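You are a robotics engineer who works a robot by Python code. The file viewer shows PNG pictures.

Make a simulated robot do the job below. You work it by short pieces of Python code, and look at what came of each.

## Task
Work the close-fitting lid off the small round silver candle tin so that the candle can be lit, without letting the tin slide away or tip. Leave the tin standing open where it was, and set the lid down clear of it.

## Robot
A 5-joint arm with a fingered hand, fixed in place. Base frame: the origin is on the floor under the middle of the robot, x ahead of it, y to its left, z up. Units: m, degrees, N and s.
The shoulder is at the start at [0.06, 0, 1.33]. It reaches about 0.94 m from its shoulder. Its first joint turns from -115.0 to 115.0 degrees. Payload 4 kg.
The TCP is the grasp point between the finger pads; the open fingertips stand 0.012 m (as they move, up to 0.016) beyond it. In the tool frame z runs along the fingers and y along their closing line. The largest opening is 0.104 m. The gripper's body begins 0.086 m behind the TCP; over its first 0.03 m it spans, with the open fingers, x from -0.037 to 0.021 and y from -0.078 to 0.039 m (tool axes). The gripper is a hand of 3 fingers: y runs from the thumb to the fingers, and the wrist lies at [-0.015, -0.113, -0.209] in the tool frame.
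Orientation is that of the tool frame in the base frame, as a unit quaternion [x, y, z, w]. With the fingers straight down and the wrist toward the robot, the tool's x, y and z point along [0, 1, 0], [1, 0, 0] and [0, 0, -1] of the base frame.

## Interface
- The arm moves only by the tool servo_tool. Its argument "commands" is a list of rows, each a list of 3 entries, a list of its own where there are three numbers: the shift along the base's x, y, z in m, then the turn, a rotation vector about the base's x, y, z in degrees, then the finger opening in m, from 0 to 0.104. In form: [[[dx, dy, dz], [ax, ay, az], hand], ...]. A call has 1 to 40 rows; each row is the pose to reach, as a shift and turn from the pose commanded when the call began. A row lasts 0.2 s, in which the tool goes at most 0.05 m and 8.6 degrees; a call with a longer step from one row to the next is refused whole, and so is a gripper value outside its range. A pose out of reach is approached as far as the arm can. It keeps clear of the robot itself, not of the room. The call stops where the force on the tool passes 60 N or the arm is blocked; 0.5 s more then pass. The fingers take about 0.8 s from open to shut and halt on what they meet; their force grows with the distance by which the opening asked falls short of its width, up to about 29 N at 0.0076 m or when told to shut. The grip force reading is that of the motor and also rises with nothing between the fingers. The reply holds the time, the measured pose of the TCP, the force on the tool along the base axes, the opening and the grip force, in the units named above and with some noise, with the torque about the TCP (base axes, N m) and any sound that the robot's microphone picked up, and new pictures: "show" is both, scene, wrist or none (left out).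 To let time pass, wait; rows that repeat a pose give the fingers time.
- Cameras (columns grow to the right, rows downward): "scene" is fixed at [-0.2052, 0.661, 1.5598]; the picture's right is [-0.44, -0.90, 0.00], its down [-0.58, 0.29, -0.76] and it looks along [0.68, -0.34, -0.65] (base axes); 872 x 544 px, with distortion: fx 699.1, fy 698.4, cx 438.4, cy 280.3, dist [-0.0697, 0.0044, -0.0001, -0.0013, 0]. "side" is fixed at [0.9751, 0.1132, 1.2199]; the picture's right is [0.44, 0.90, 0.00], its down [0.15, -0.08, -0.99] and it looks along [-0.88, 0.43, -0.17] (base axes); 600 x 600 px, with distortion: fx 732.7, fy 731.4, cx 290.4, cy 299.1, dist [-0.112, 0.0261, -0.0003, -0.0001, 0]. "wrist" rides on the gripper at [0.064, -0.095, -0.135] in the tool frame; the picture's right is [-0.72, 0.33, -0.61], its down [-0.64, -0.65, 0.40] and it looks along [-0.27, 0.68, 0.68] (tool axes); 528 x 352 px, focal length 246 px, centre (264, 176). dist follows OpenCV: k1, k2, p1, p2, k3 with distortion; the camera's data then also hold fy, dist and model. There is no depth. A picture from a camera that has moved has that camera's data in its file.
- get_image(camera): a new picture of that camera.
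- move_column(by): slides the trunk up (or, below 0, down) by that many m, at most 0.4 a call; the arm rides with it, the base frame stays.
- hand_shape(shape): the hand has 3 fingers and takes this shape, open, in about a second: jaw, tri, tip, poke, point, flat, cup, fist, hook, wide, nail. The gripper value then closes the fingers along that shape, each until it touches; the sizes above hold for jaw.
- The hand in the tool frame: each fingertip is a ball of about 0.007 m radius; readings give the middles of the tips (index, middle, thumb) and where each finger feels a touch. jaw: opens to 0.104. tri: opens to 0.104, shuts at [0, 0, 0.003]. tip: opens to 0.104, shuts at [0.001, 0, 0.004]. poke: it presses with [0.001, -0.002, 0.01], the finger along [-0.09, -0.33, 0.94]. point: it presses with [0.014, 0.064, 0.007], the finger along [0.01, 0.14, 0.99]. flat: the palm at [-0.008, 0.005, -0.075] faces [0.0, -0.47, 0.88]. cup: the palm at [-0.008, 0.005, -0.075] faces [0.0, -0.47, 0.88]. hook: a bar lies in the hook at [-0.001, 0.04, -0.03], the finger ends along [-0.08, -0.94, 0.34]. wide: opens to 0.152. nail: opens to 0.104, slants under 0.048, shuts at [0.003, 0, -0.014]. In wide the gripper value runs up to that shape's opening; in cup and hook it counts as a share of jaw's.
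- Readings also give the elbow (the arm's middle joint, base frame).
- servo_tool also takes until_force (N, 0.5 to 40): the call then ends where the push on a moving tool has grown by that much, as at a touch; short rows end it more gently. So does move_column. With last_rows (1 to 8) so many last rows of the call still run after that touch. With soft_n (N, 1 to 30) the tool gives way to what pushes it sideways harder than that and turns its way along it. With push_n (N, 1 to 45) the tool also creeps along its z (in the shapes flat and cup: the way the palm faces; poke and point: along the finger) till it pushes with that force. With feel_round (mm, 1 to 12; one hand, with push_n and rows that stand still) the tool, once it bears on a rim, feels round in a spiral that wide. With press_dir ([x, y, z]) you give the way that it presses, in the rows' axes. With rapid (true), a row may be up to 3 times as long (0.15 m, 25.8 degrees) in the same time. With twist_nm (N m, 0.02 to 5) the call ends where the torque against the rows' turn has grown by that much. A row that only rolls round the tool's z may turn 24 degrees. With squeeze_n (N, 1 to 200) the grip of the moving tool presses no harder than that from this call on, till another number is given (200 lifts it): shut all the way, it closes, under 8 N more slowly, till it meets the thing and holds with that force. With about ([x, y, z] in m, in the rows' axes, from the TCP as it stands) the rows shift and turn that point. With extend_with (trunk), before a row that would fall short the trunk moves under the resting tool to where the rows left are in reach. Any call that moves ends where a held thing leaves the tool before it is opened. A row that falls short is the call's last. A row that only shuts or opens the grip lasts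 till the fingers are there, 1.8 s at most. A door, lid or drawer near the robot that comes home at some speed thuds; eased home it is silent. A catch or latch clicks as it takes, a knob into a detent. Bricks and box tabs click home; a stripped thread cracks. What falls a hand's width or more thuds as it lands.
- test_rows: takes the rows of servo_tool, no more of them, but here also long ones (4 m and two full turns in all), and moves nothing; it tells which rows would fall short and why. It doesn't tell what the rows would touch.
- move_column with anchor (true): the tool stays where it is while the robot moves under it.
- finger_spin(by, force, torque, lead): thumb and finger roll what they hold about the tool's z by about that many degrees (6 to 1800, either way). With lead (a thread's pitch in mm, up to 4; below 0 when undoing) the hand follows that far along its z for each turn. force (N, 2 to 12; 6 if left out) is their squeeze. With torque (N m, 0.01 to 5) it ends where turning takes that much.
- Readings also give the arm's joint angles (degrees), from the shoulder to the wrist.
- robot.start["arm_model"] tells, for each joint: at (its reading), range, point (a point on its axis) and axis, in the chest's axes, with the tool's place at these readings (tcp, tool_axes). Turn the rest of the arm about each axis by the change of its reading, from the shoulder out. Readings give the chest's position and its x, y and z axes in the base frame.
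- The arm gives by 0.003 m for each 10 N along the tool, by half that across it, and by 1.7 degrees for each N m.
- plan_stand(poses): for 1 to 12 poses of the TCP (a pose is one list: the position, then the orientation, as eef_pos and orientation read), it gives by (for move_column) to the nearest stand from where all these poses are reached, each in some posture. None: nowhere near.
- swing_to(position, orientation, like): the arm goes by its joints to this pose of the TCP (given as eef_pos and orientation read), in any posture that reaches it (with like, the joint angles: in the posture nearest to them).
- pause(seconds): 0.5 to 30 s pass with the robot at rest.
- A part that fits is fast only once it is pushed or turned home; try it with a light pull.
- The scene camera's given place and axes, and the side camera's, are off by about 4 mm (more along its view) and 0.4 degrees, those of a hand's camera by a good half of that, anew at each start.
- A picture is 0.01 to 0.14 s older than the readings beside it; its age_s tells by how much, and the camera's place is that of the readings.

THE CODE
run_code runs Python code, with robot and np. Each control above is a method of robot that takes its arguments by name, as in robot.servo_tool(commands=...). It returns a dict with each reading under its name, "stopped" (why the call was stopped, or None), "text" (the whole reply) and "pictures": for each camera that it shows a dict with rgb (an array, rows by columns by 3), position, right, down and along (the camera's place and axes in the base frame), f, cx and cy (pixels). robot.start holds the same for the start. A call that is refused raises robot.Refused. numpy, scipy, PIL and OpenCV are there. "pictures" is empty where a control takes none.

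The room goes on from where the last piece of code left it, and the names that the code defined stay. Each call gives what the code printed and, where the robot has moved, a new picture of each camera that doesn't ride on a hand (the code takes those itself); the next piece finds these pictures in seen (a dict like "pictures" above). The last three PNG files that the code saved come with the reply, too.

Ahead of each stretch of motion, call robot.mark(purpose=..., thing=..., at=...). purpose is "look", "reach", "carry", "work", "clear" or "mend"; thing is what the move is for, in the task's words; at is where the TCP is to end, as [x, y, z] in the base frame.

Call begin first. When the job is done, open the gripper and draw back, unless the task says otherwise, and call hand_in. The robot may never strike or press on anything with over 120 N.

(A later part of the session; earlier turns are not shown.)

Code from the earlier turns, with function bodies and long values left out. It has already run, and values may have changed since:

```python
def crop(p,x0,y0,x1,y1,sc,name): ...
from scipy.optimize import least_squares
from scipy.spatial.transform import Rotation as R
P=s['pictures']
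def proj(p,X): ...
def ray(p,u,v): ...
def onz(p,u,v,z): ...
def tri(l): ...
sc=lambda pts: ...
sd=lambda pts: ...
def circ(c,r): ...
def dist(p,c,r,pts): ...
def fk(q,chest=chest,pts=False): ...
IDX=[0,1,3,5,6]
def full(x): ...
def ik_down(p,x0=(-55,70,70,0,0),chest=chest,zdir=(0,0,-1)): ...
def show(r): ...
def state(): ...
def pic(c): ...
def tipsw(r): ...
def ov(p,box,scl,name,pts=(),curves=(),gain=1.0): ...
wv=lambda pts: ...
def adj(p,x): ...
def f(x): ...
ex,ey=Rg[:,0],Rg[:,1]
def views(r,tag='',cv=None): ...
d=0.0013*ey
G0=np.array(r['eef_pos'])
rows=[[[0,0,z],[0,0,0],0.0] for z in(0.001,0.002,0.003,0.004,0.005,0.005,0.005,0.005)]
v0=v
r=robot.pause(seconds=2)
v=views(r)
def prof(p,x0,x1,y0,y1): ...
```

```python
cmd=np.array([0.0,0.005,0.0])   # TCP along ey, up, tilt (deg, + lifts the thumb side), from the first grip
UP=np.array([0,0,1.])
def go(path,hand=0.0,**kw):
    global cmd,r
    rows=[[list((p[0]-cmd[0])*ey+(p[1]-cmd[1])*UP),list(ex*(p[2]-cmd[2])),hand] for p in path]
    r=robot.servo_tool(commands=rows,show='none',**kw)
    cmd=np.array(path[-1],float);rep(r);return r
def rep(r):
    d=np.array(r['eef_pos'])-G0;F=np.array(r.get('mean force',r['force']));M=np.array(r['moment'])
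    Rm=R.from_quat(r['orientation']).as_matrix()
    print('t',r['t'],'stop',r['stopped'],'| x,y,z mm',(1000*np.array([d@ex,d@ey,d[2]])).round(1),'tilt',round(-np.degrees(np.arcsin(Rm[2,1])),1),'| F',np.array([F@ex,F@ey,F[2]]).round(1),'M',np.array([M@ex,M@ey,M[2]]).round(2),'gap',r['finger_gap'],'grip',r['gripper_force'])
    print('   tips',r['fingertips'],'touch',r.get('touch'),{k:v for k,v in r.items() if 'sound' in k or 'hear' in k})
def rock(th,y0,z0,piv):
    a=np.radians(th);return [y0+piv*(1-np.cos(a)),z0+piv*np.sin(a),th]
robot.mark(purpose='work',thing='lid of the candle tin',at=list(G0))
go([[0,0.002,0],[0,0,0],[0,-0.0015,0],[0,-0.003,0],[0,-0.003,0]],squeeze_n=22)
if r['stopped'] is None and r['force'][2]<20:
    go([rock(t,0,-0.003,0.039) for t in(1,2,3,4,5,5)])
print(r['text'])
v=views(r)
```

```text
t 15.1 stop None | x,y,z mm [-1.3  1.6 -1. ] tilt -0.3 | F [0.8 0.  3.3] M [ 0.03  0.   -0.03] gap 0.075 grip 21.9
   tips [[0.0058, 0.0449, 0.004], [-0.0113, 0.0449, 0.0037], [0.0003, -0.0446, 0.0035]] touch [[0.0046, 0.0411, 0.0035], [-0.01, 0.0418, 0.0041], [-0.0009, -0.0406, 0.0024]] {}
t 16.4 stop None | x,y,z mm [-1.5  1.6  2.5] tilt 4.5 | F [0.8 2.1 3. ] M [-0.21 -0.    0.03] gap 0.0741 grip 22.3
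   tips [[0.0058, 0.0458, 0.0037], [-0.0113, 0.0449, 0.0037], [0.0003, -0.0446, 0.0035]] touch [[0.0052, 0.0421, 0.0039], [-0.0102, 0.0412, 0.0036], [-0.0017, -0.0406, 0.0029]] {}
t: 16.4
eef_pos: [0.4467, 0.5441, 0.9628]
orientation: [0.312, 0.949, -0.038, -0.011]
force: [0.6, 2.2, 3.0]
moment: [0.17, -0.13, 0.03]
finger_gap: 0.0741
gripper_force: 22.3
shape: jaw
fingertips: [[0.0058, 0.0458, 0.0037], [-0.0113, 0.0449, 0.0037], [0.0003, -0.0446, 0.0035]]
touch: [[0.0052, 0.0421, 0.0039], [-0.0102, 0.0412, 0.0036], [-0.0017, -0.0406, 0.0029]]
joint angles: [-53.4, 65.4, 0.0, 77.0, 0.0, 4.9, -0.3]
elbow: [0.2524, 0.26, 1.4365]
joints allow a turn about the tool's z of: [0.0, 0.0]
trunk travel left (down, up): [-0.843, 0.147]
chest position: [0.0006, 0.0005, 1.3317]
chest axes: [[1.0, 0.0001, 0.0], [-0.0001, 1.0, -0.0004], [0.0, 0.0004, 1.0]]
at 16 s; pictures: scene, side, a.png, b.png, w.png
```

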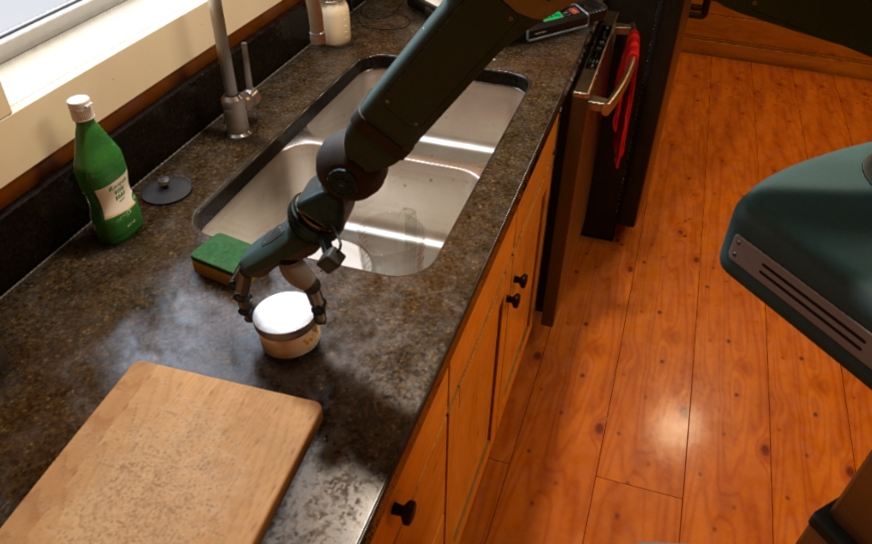

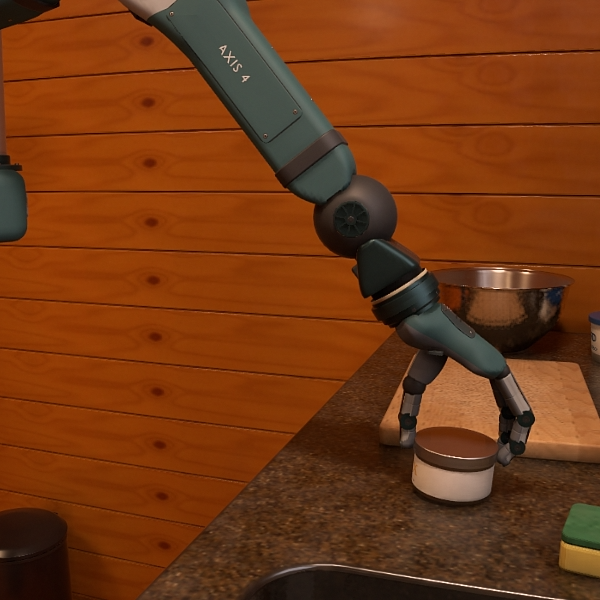

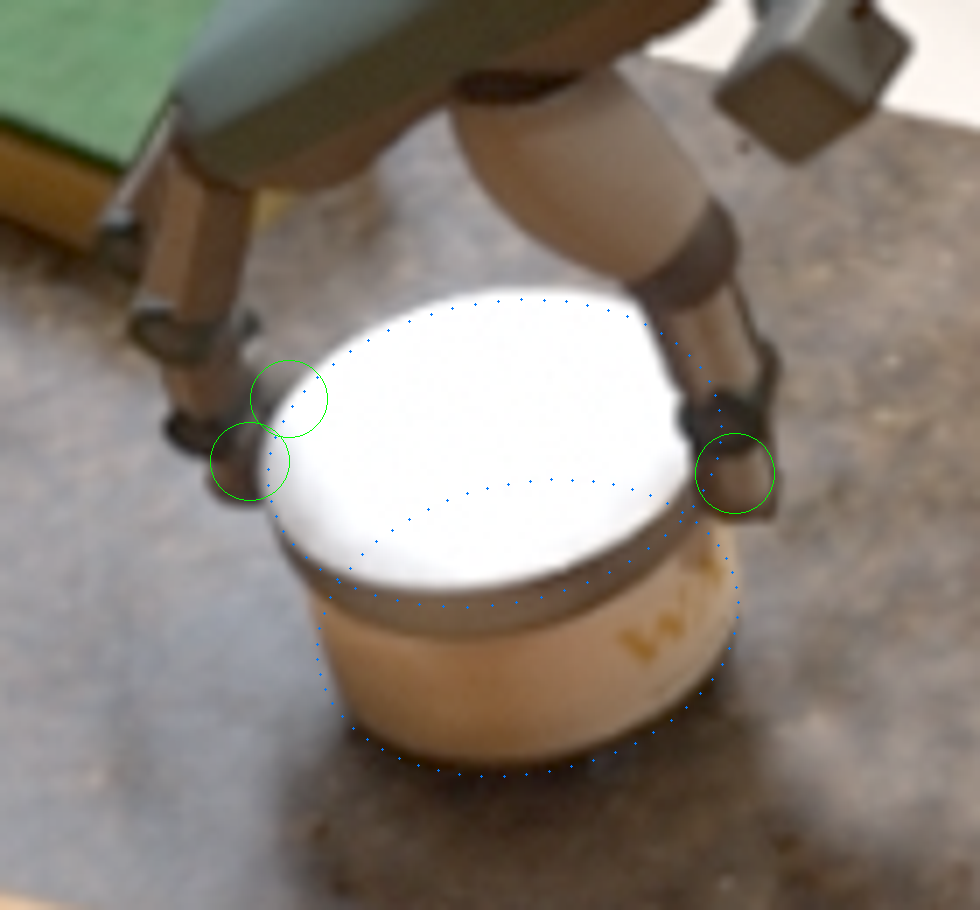

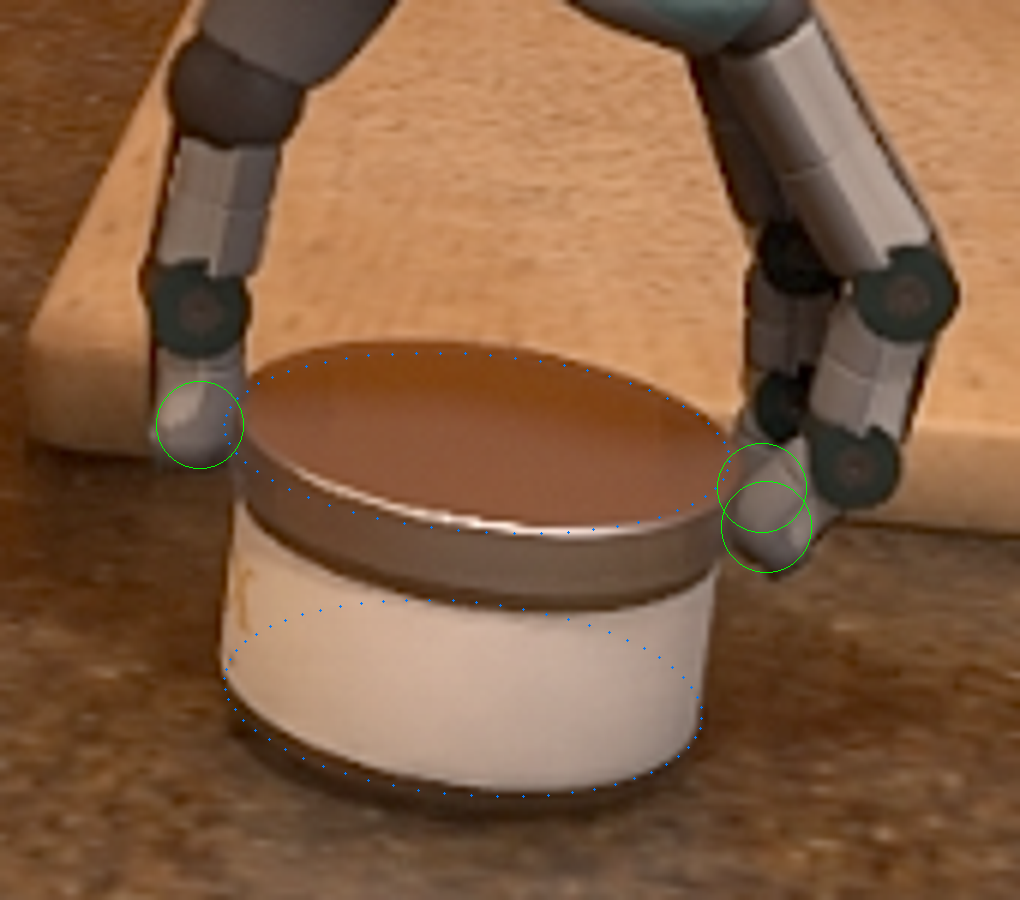

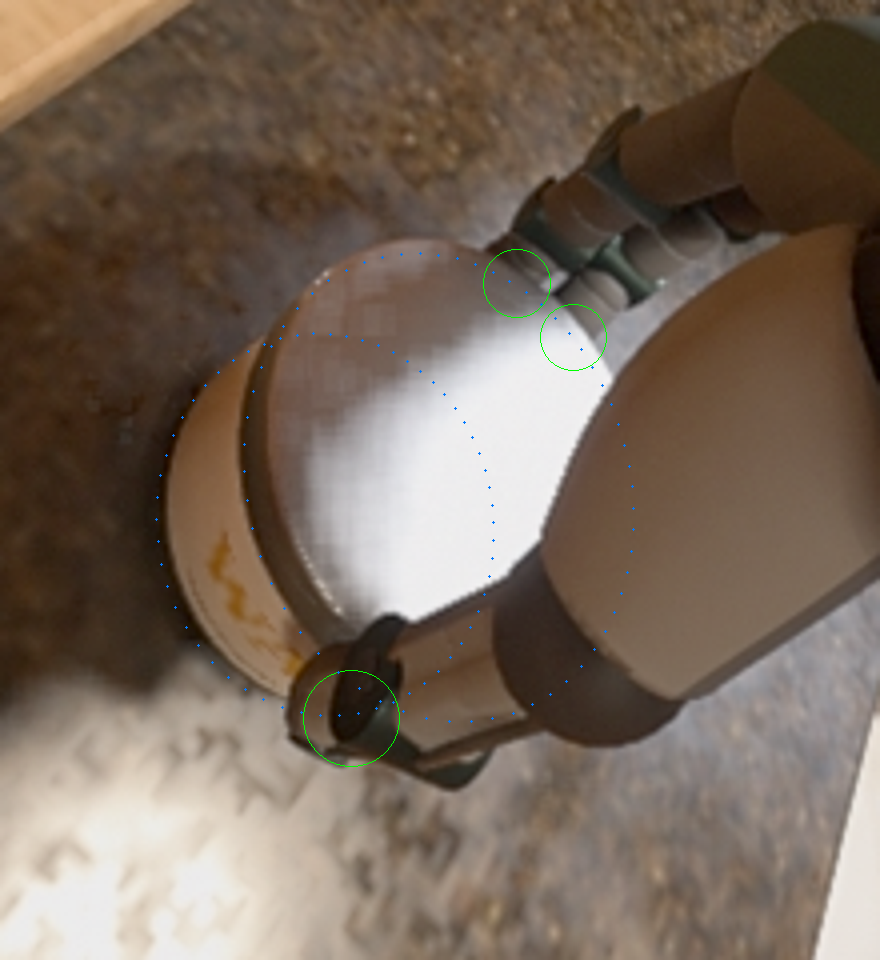

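```python
y0,z0,t0=cmd
robot.mark(purpose='work',thing='lid of the candle tin',at=list(G0))
go([[y0,z0-0.0015,5],[y0-0.0005,z0-0.003,5],[y0-0.0015,z0-0.0045,5],[y0-0.003,z0-0.005,5],[y0-0.004,z0-0.005,5],[y0-0.004,z0-0.005,5],[y0-0.004,z0-0.005,5]])
v=views(r)
```

```text
t 17.9 stop None | x,y,z mm [-0.4 -0.6  0.3] tilt 3.7 | F [0.5 3.5 7.4] M [-0.53 -0.03  0.03] gap 0.074 grip 21.4
   tips [[0.0058, 0.0458, 0.0037], [-0.0107, 0.0461, 0.0037], [-0.0006, -0.0439, 0.0033]] touch [[0.0057, 0.0431, 0.0048], [-0.0103, 0.0417, 0.0039], [-0.0012, -0.0388, 0.0033]] {}
at 18 s; pictures: scene, side, a.png, b.png, w.png
```

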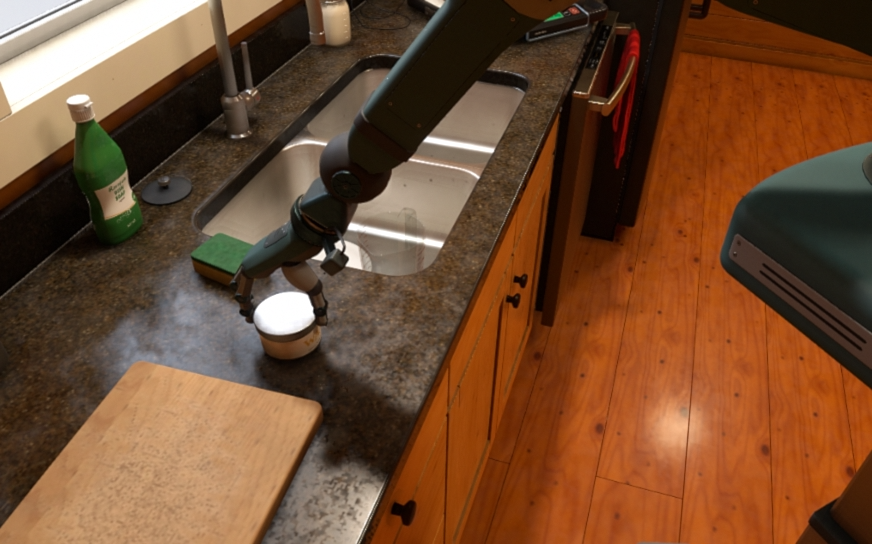

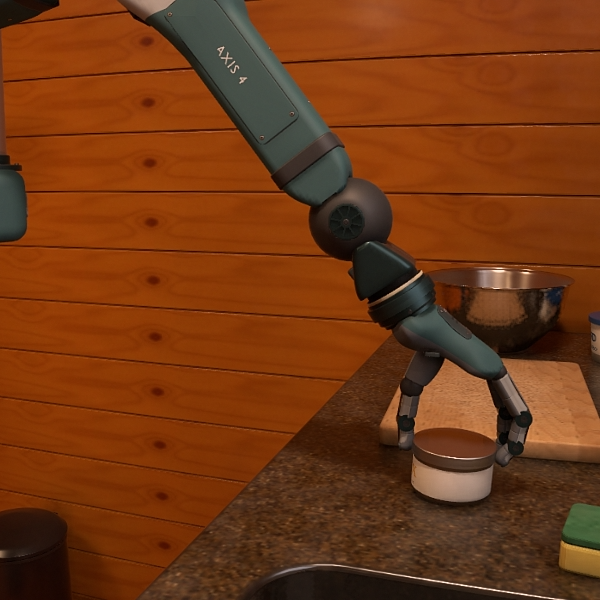

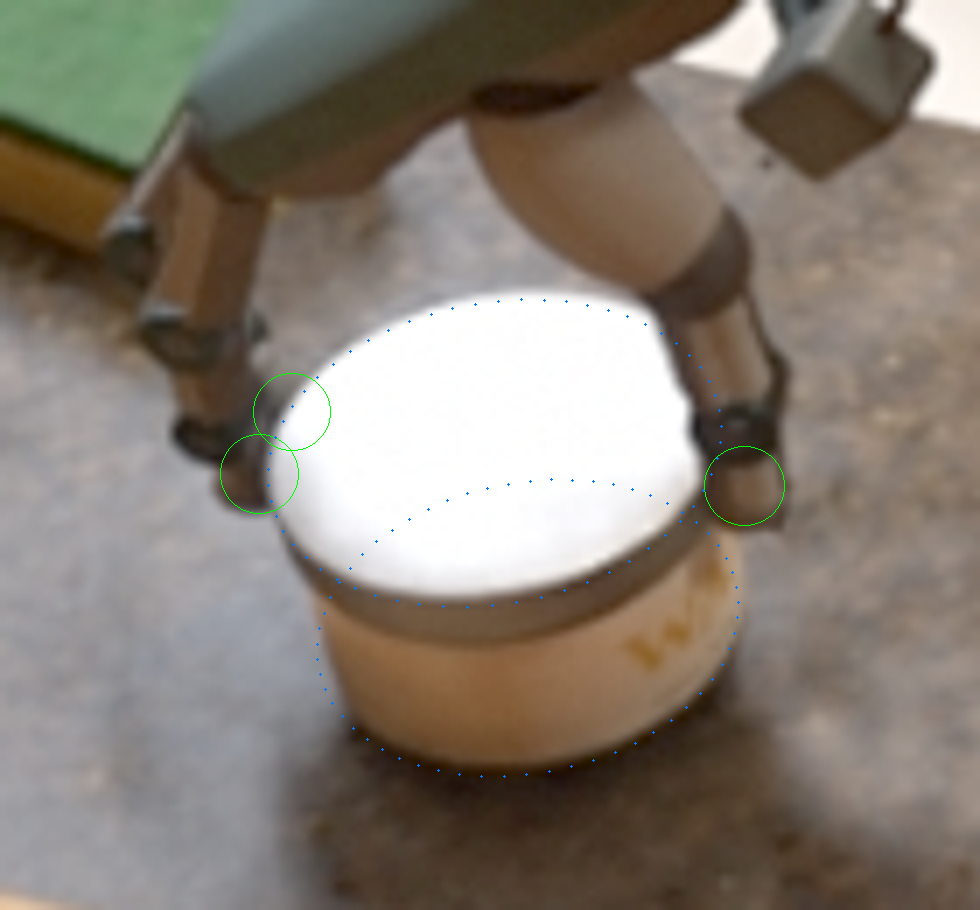

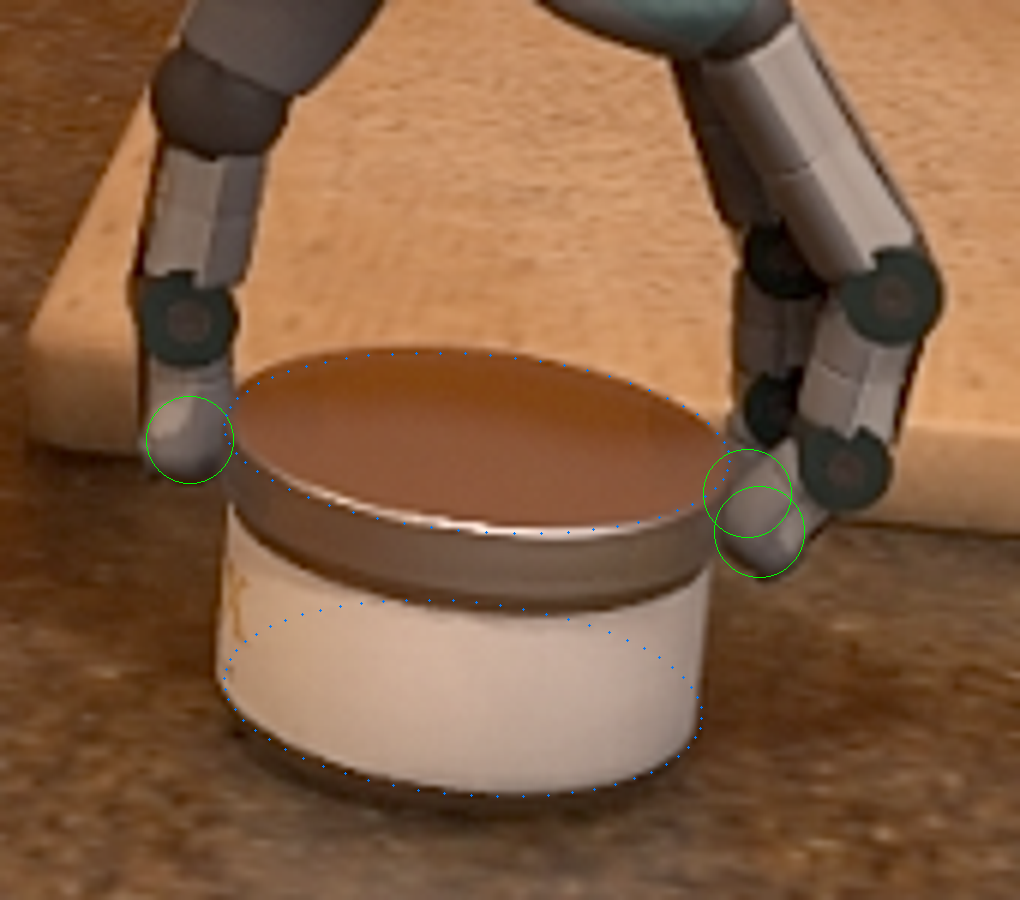

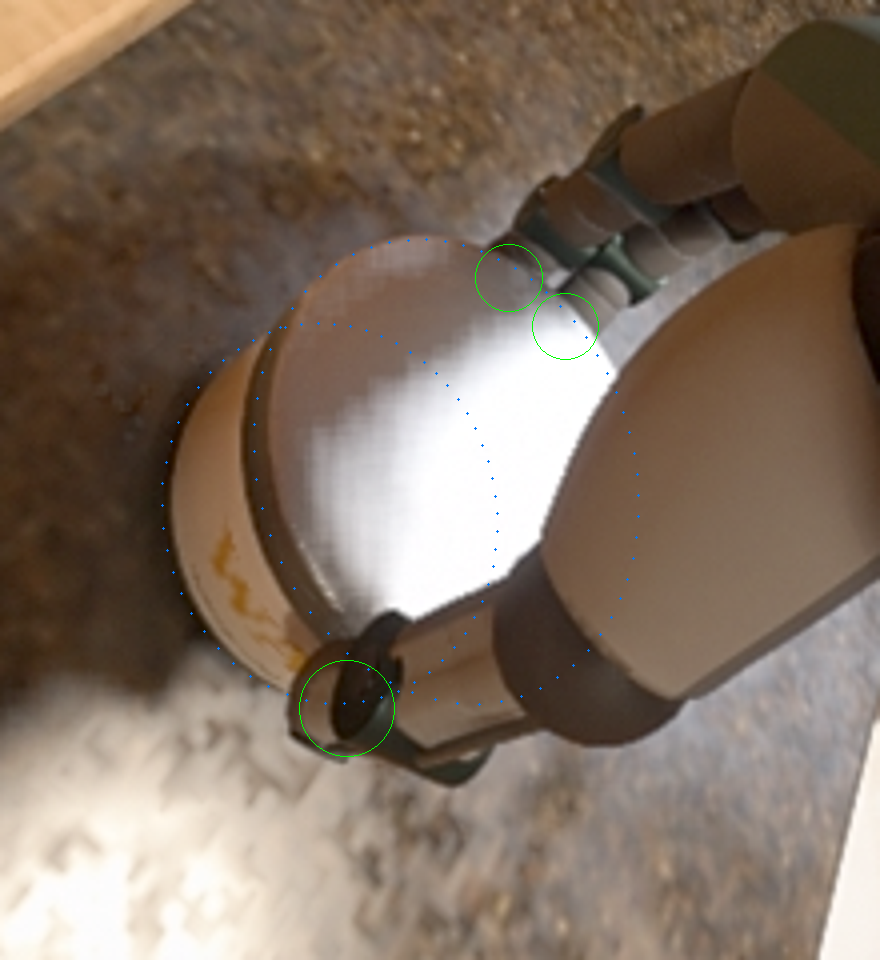

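```python
y0,z0,t0=cmd
robot.mark(purpose='work',thing='lid of the candle tin',at=list(G0))
path=[[y0-0.006*a**1.5,z0-0.006*min(1,a*1.25),t0+3*a] for a in np.linspace(0,1,7)[1:]];path+=[path[-1]]*2
go(path,squeeze_n=29)
v=views(r)
```

```text
t 19.6 stop None | x,y,z mm [-0.2 -8.  -6.2] tilt 6.7 | F [ 0.7  4.8 11.5] M [0.02 0.01 0.02] gap 0.0684 grip 29.4
   tips [[0.0058, 0.0458, 0.0037], [-0.0107, 0.0441, 0.0033], [0.0006, -0.0426, 0.0033]] touch [[0.0063, 0.0433, -0.003], [-0.0104, 0.0413, 0.0023], [0.0008, -0.0379, 0.0007]] {}
at 20 s; pictures: scene, side, a.png, b.png, w.png
```

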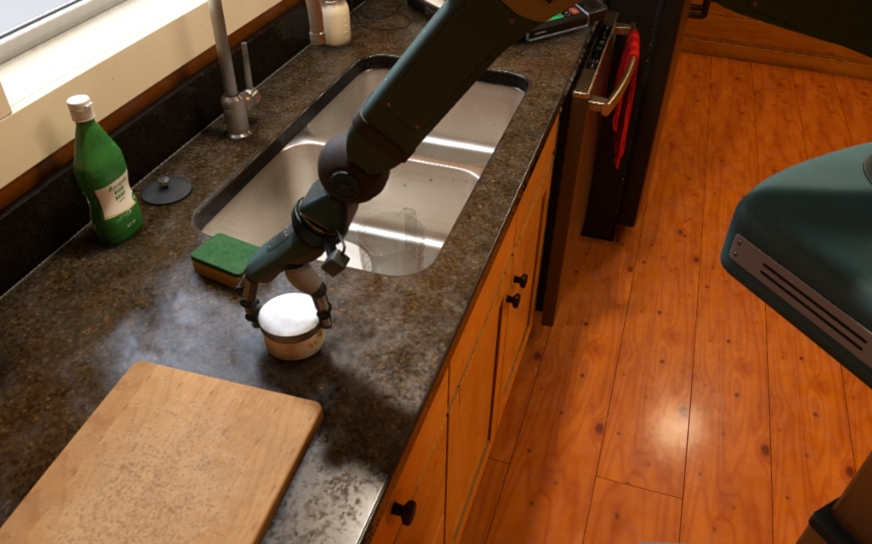

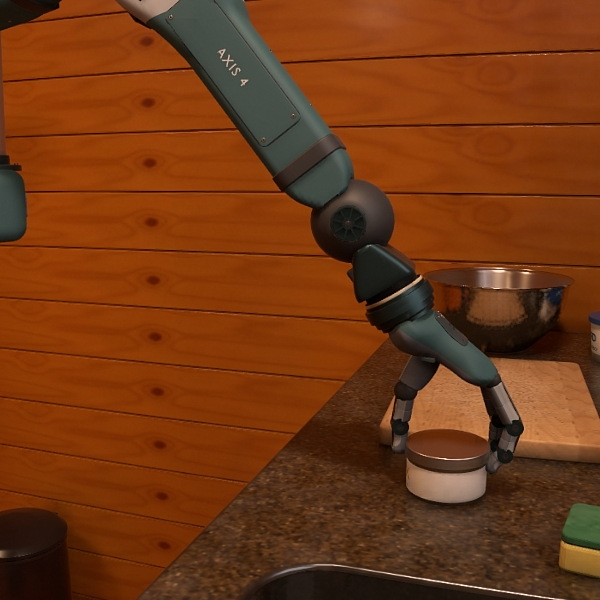

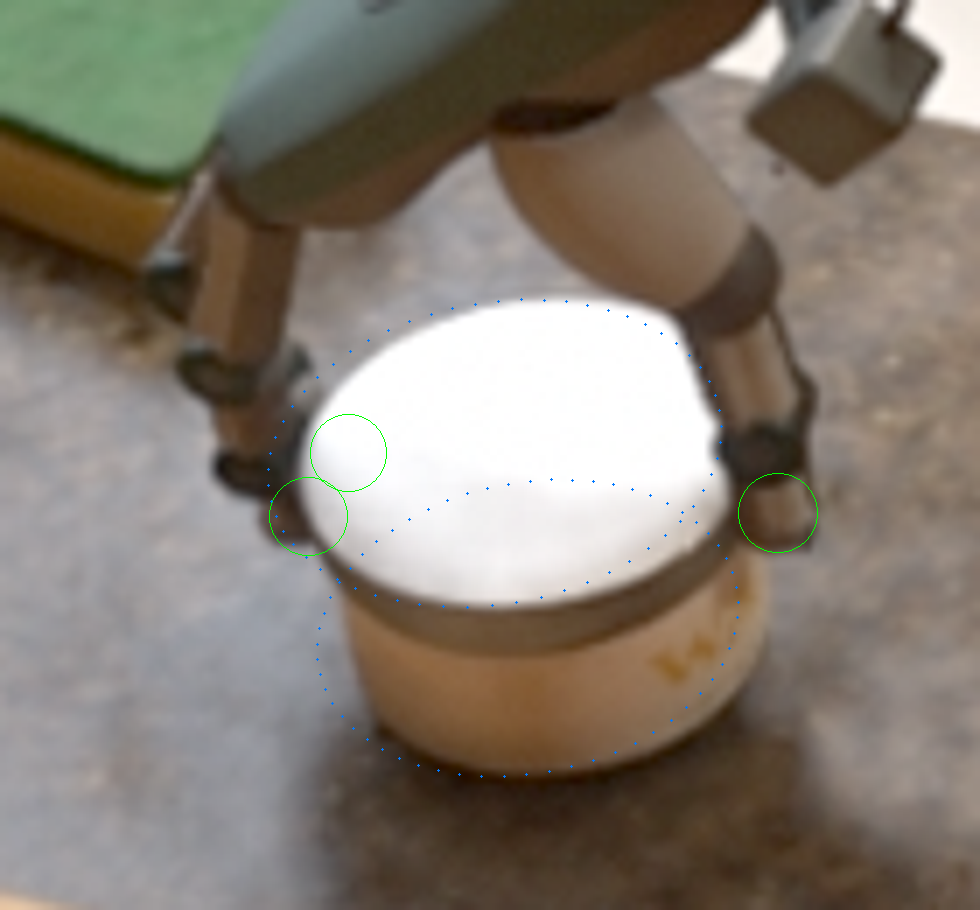

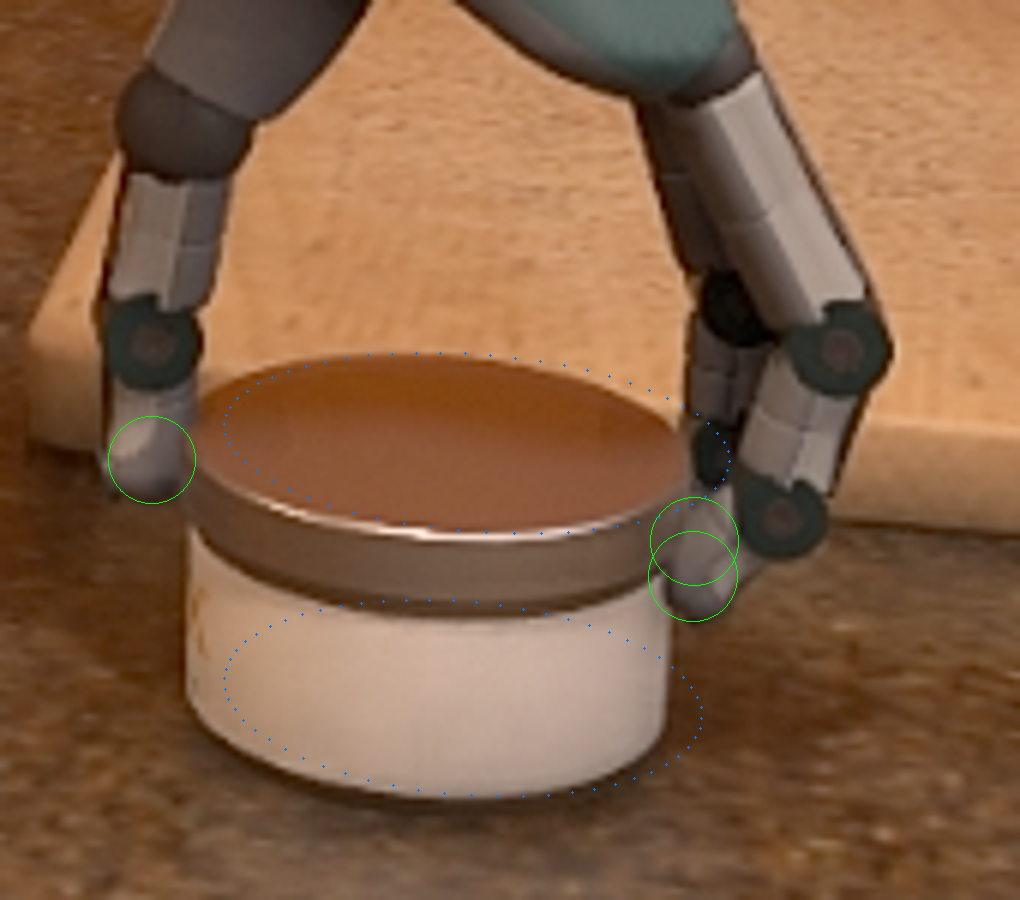

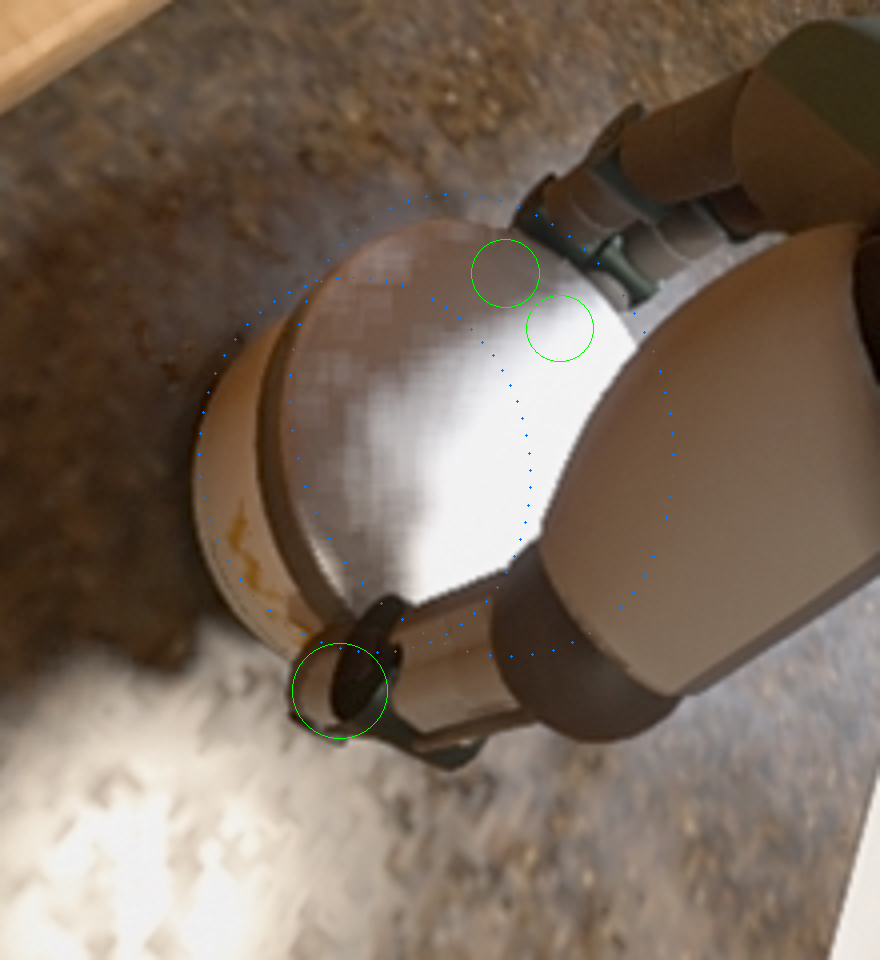

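```python
print(r['text'])
y0,z0,t0=cmd;print(cmd)
robot.mark(purpose='work',thing='lid of the candle tin',at=list(G0))
path=[[y0+0.007*a,z0+0.039*np.radians(8*a)+0.0005*a,t0-8*a] for a in np.linspace(0,1,8)[1:]];path+=[path[-1]]*2
go(path)
v=views(r)
```

```text
t: 19.6
eef_pos: [0.4399, 0.5372, 0.9541]
orientation: [0.31, 0.949, -0.056, -0.017]
force: [-0.2, 0.6, 7.7]
mean force: [2.31, 4.23, 11.53]
moment: [-0.01, 0.02, 0.02]
finger_gap: 0.0684
gripper_force: 29.4
shape: jaw
fingertips: [[0.0058, 0.0458, 0.0037], [-0.0107, 0.0441, 0.0033], [0.0006, -0.0426, 0.0033]]
touch: [[0.0063, 0.0433, -0.003], [-0.0104, 0.0413, 0.0023], [0.0008, -0.0379, 0.0007]]
joint angles: [-53.4, 65.9, 0.0, 76.9, 0.0, 6.9, -0.5]
elbow: [0.2564, 0.2625, 1.4366]
joints allow a turn about the tool's z of: [0.0, 0.0]
trunk travel left (down, up): [-0.843, 0.147]
chest position: [0.0001, -0.0001, 1.3315]
chest axes: [[1.0, 0.0, 0.0003], [0.0, 1.0, 0.0001], [-0.0003, -0.0001, 1.0]]
[-0.0099 -0.0106  8.    ]
t 21.7 stop None | x,y,z mm [-0.2 -4.5 -3.7] tilt 0.3 | F [-0.3 -1.7  4.2] M [ 0.23 -0.01 -0.07] gap 0.0684 grip 28.5
   tips [[0.0062, 0.0443, 0.0043], [-0.0109, 0.0428, 0.0042], [-0.0001, -0.0429, 0.0029]] touch [[0.004, 0.042, -0.0015], [-0.0096, 0.0403, 0.0027], [0.0008, -0.0392, 0.0007]] {}
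at 22 s; pictures: scene, side, a.png, b.png, w.png
```

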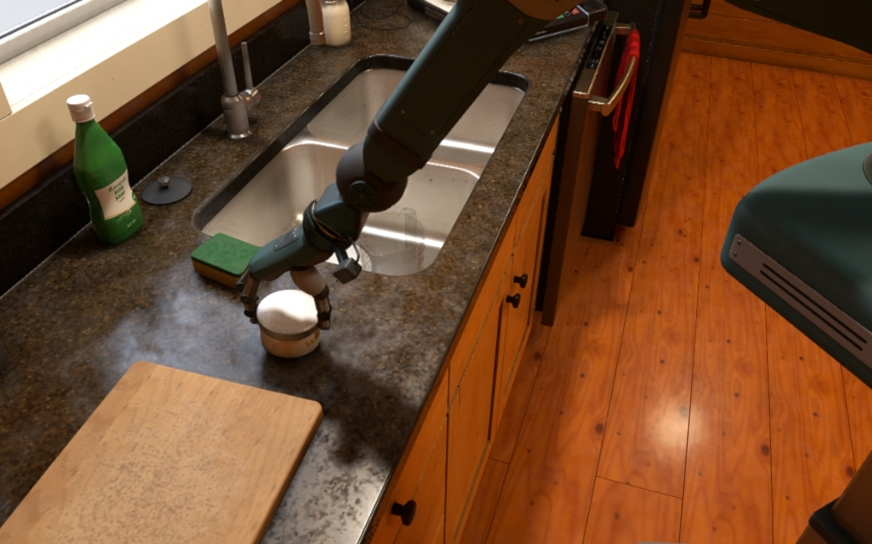

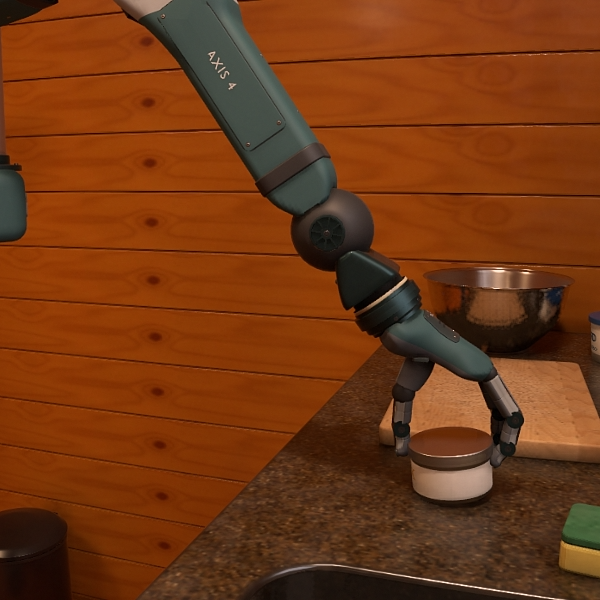

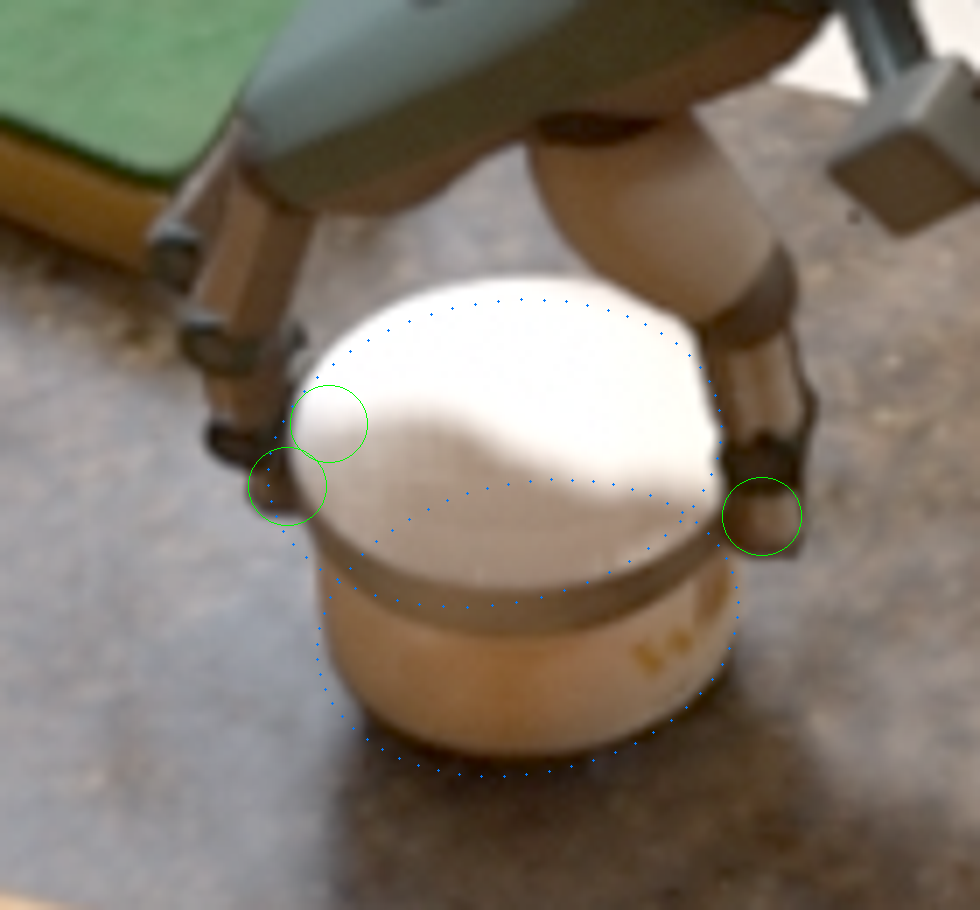

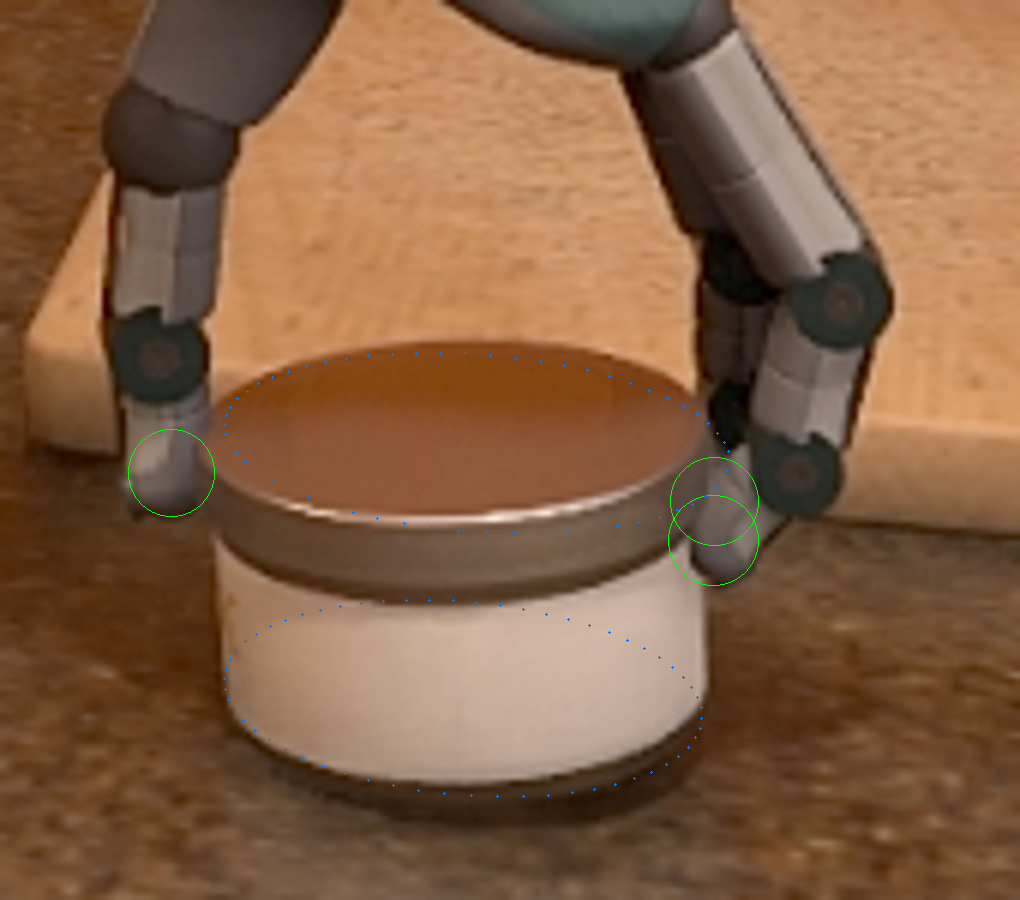

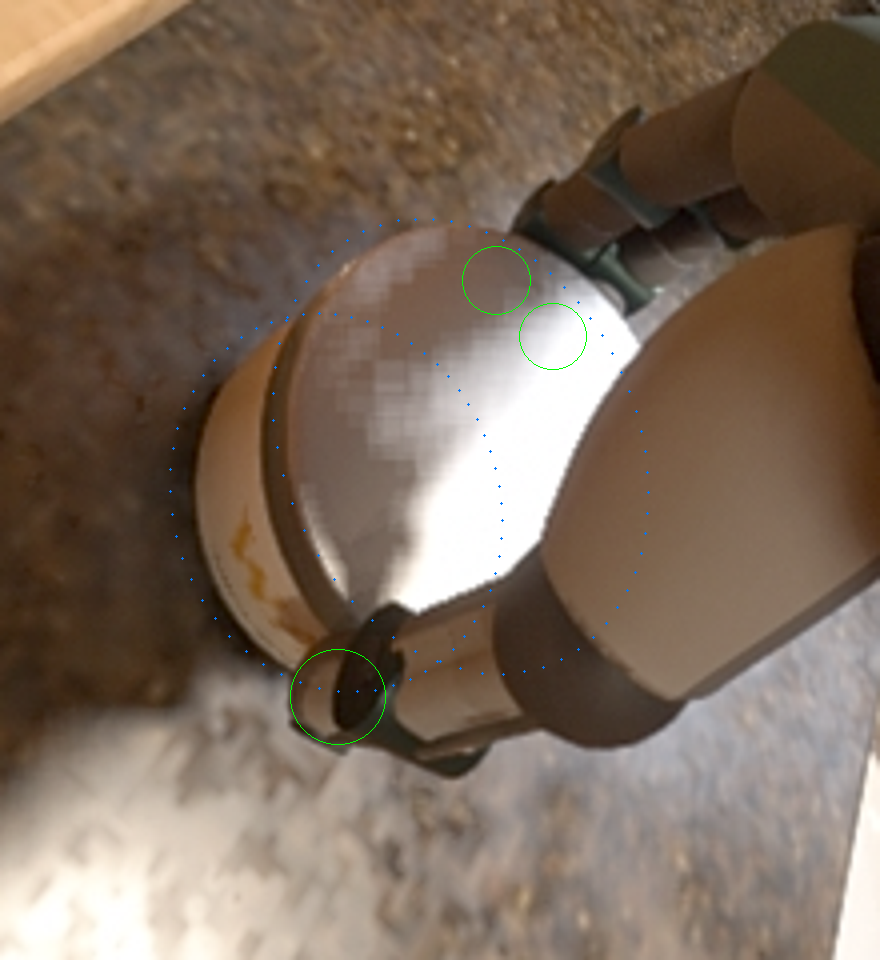

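```python
y0,z0,t0=cmd
robot.mark(purpose='work',thing='lid of the candle tin',at=list(G0+[0,0,-0.005]))
tgt=np.array([0.0008,-0.0072,6.0])
go([list(cmd+(tgt-cmd)*a) for a in(0.25,0.5,0.75,1,1)])
v=views(r)
def pose_q(r):
    ch=np.array(r['chest position']);q=np.array(r['joint angles']);return q,ch
def roll_path(r,Tt,It,rhos,dz=None,dpitch=None):
    q0,ch=pose_q(r);t0,Rm0=fk(q0,ch);mid=(Tt+It)/2;ax=(It-Tt)/np.linalg.norm(It-Tt)
    def meas(Rm):
        a=Rm@ax;h=np.cross(UP,a);h/=np.linalg.norm(h);vv=np.cross(a,h);xx=Rm[:,0]
        return np.degrees(np.arcsin(a[2])),np.degrees(np.arctan2(xx@vv,xx@h)),np.degrees(np.arctan2(a[1],a[0]))
    e0,ro0,ya0=meas(Rm0);m0=t0+Rm0@mid;x=q0[IDX].copy();rows=[];info=[]
    for i,rho in enumerate(rhos):
        z=0 if dz is None else dz[i];dp=0 if dpitch is None else dpitch[i]
        def f(x):
            t,Rm=fk(full(x),ch);e,ro,ya=meas(Rm);return np.r_[(t+Rm@mid-m0-z*UP)*1000,e-e0-dp,ro-ro0-rho]
        x=least_squares(f,x).x;t,Rm=fk(full(x),ch)
        rows.append([list(t-t0),list(R.from_matrix(Rm@Rm0.T).as_rotvec(degrees=True)),0.0]);info.append((rho,round(meas(Rm)[2]-ya0,1),x.round(1)))
    return rows,info,(e0,ro0,ya0)
Tt=np.array([0.0005,-0.039,0.001]);It=np.array([0.005,0.041,-0.001])
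rows,info,m=roll_path(r,Tt,It,np.arange(2,41,2));print(m)
for a in info[1::2]:print(a)
print(robot.test_rows(commands=rows)['text'])
```

```text
t 23.1 stop None | x,y,z mm [-0.3  1.  -5.5] tilt 6.1 | F [ 0.5 -1.1  1.9] M [ 0.14 -0.03  0.02] gap 0.0684 grip 28.6
   tips [[0.0062, 0.0443, 0.0043], [-0.0109, 0.0428, 0.0042], [0.0001, -0.0436, 0.0029]] touch [[0.0053, 0.0416, -0.0014], [-0.0096, 0.0399, 0.0032], [0.0005, -0.0385, 0.001]] {}
(np.float64(-4.676768744550065), np.float64(0.011053721770571609), np.float64(57.03792097188196))
(np.int64(4), np.float64(-6.7), array([-53. ,  66.8,  75.4,   7. ,   7.3]))
(np.int64(8), np.float64(-13.3), array([-52.7,  66.5,  76.5,   5.7,  15. ]))
(np.int64(12), np.float64(-19.6), array([-52.4,  66.2,  78.1,   3.6,  22.4]))
(np.int64(16), np.float64(-25.5), array([-52.1,  65.9,  80. ,   0.8,  29.4]))
(np.int64(20), np.float64(-30.8), array([-51.9,  65.6,  82. ,  -2.5,  36. ]))
(np.int64(24), np.float64(-35.5), array([-51.8,  65.4,  84.1,  -6.3,  42. ]))
(np.int64(28), np.float64(-39.6), array([-51.7,  65.4,  86.1, -10.4,  47.5]))
(np.int64(32), np.float64(-43.2), array([-51.6,  65.6,  87.9, -14.7,  52.5]))
(np.int64(36), np.float64(-46.2), array([-51.6,  66. ,  89.5, -19.3,  57.1]))
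(np.int64(40), np.float64(-48.9), array([-51.6,  66.6,  90.9, -24. ,  61.2]))
every row is in reach
fingertips at the last pose, as now bent (base frame): [[0.486, 0.556, 0.946], [0.485, 0.543, 0.936], [0.4, 0.542, 0.955]]
at 23 s; pictures: scene, side, a.png, b.png, w.png
```

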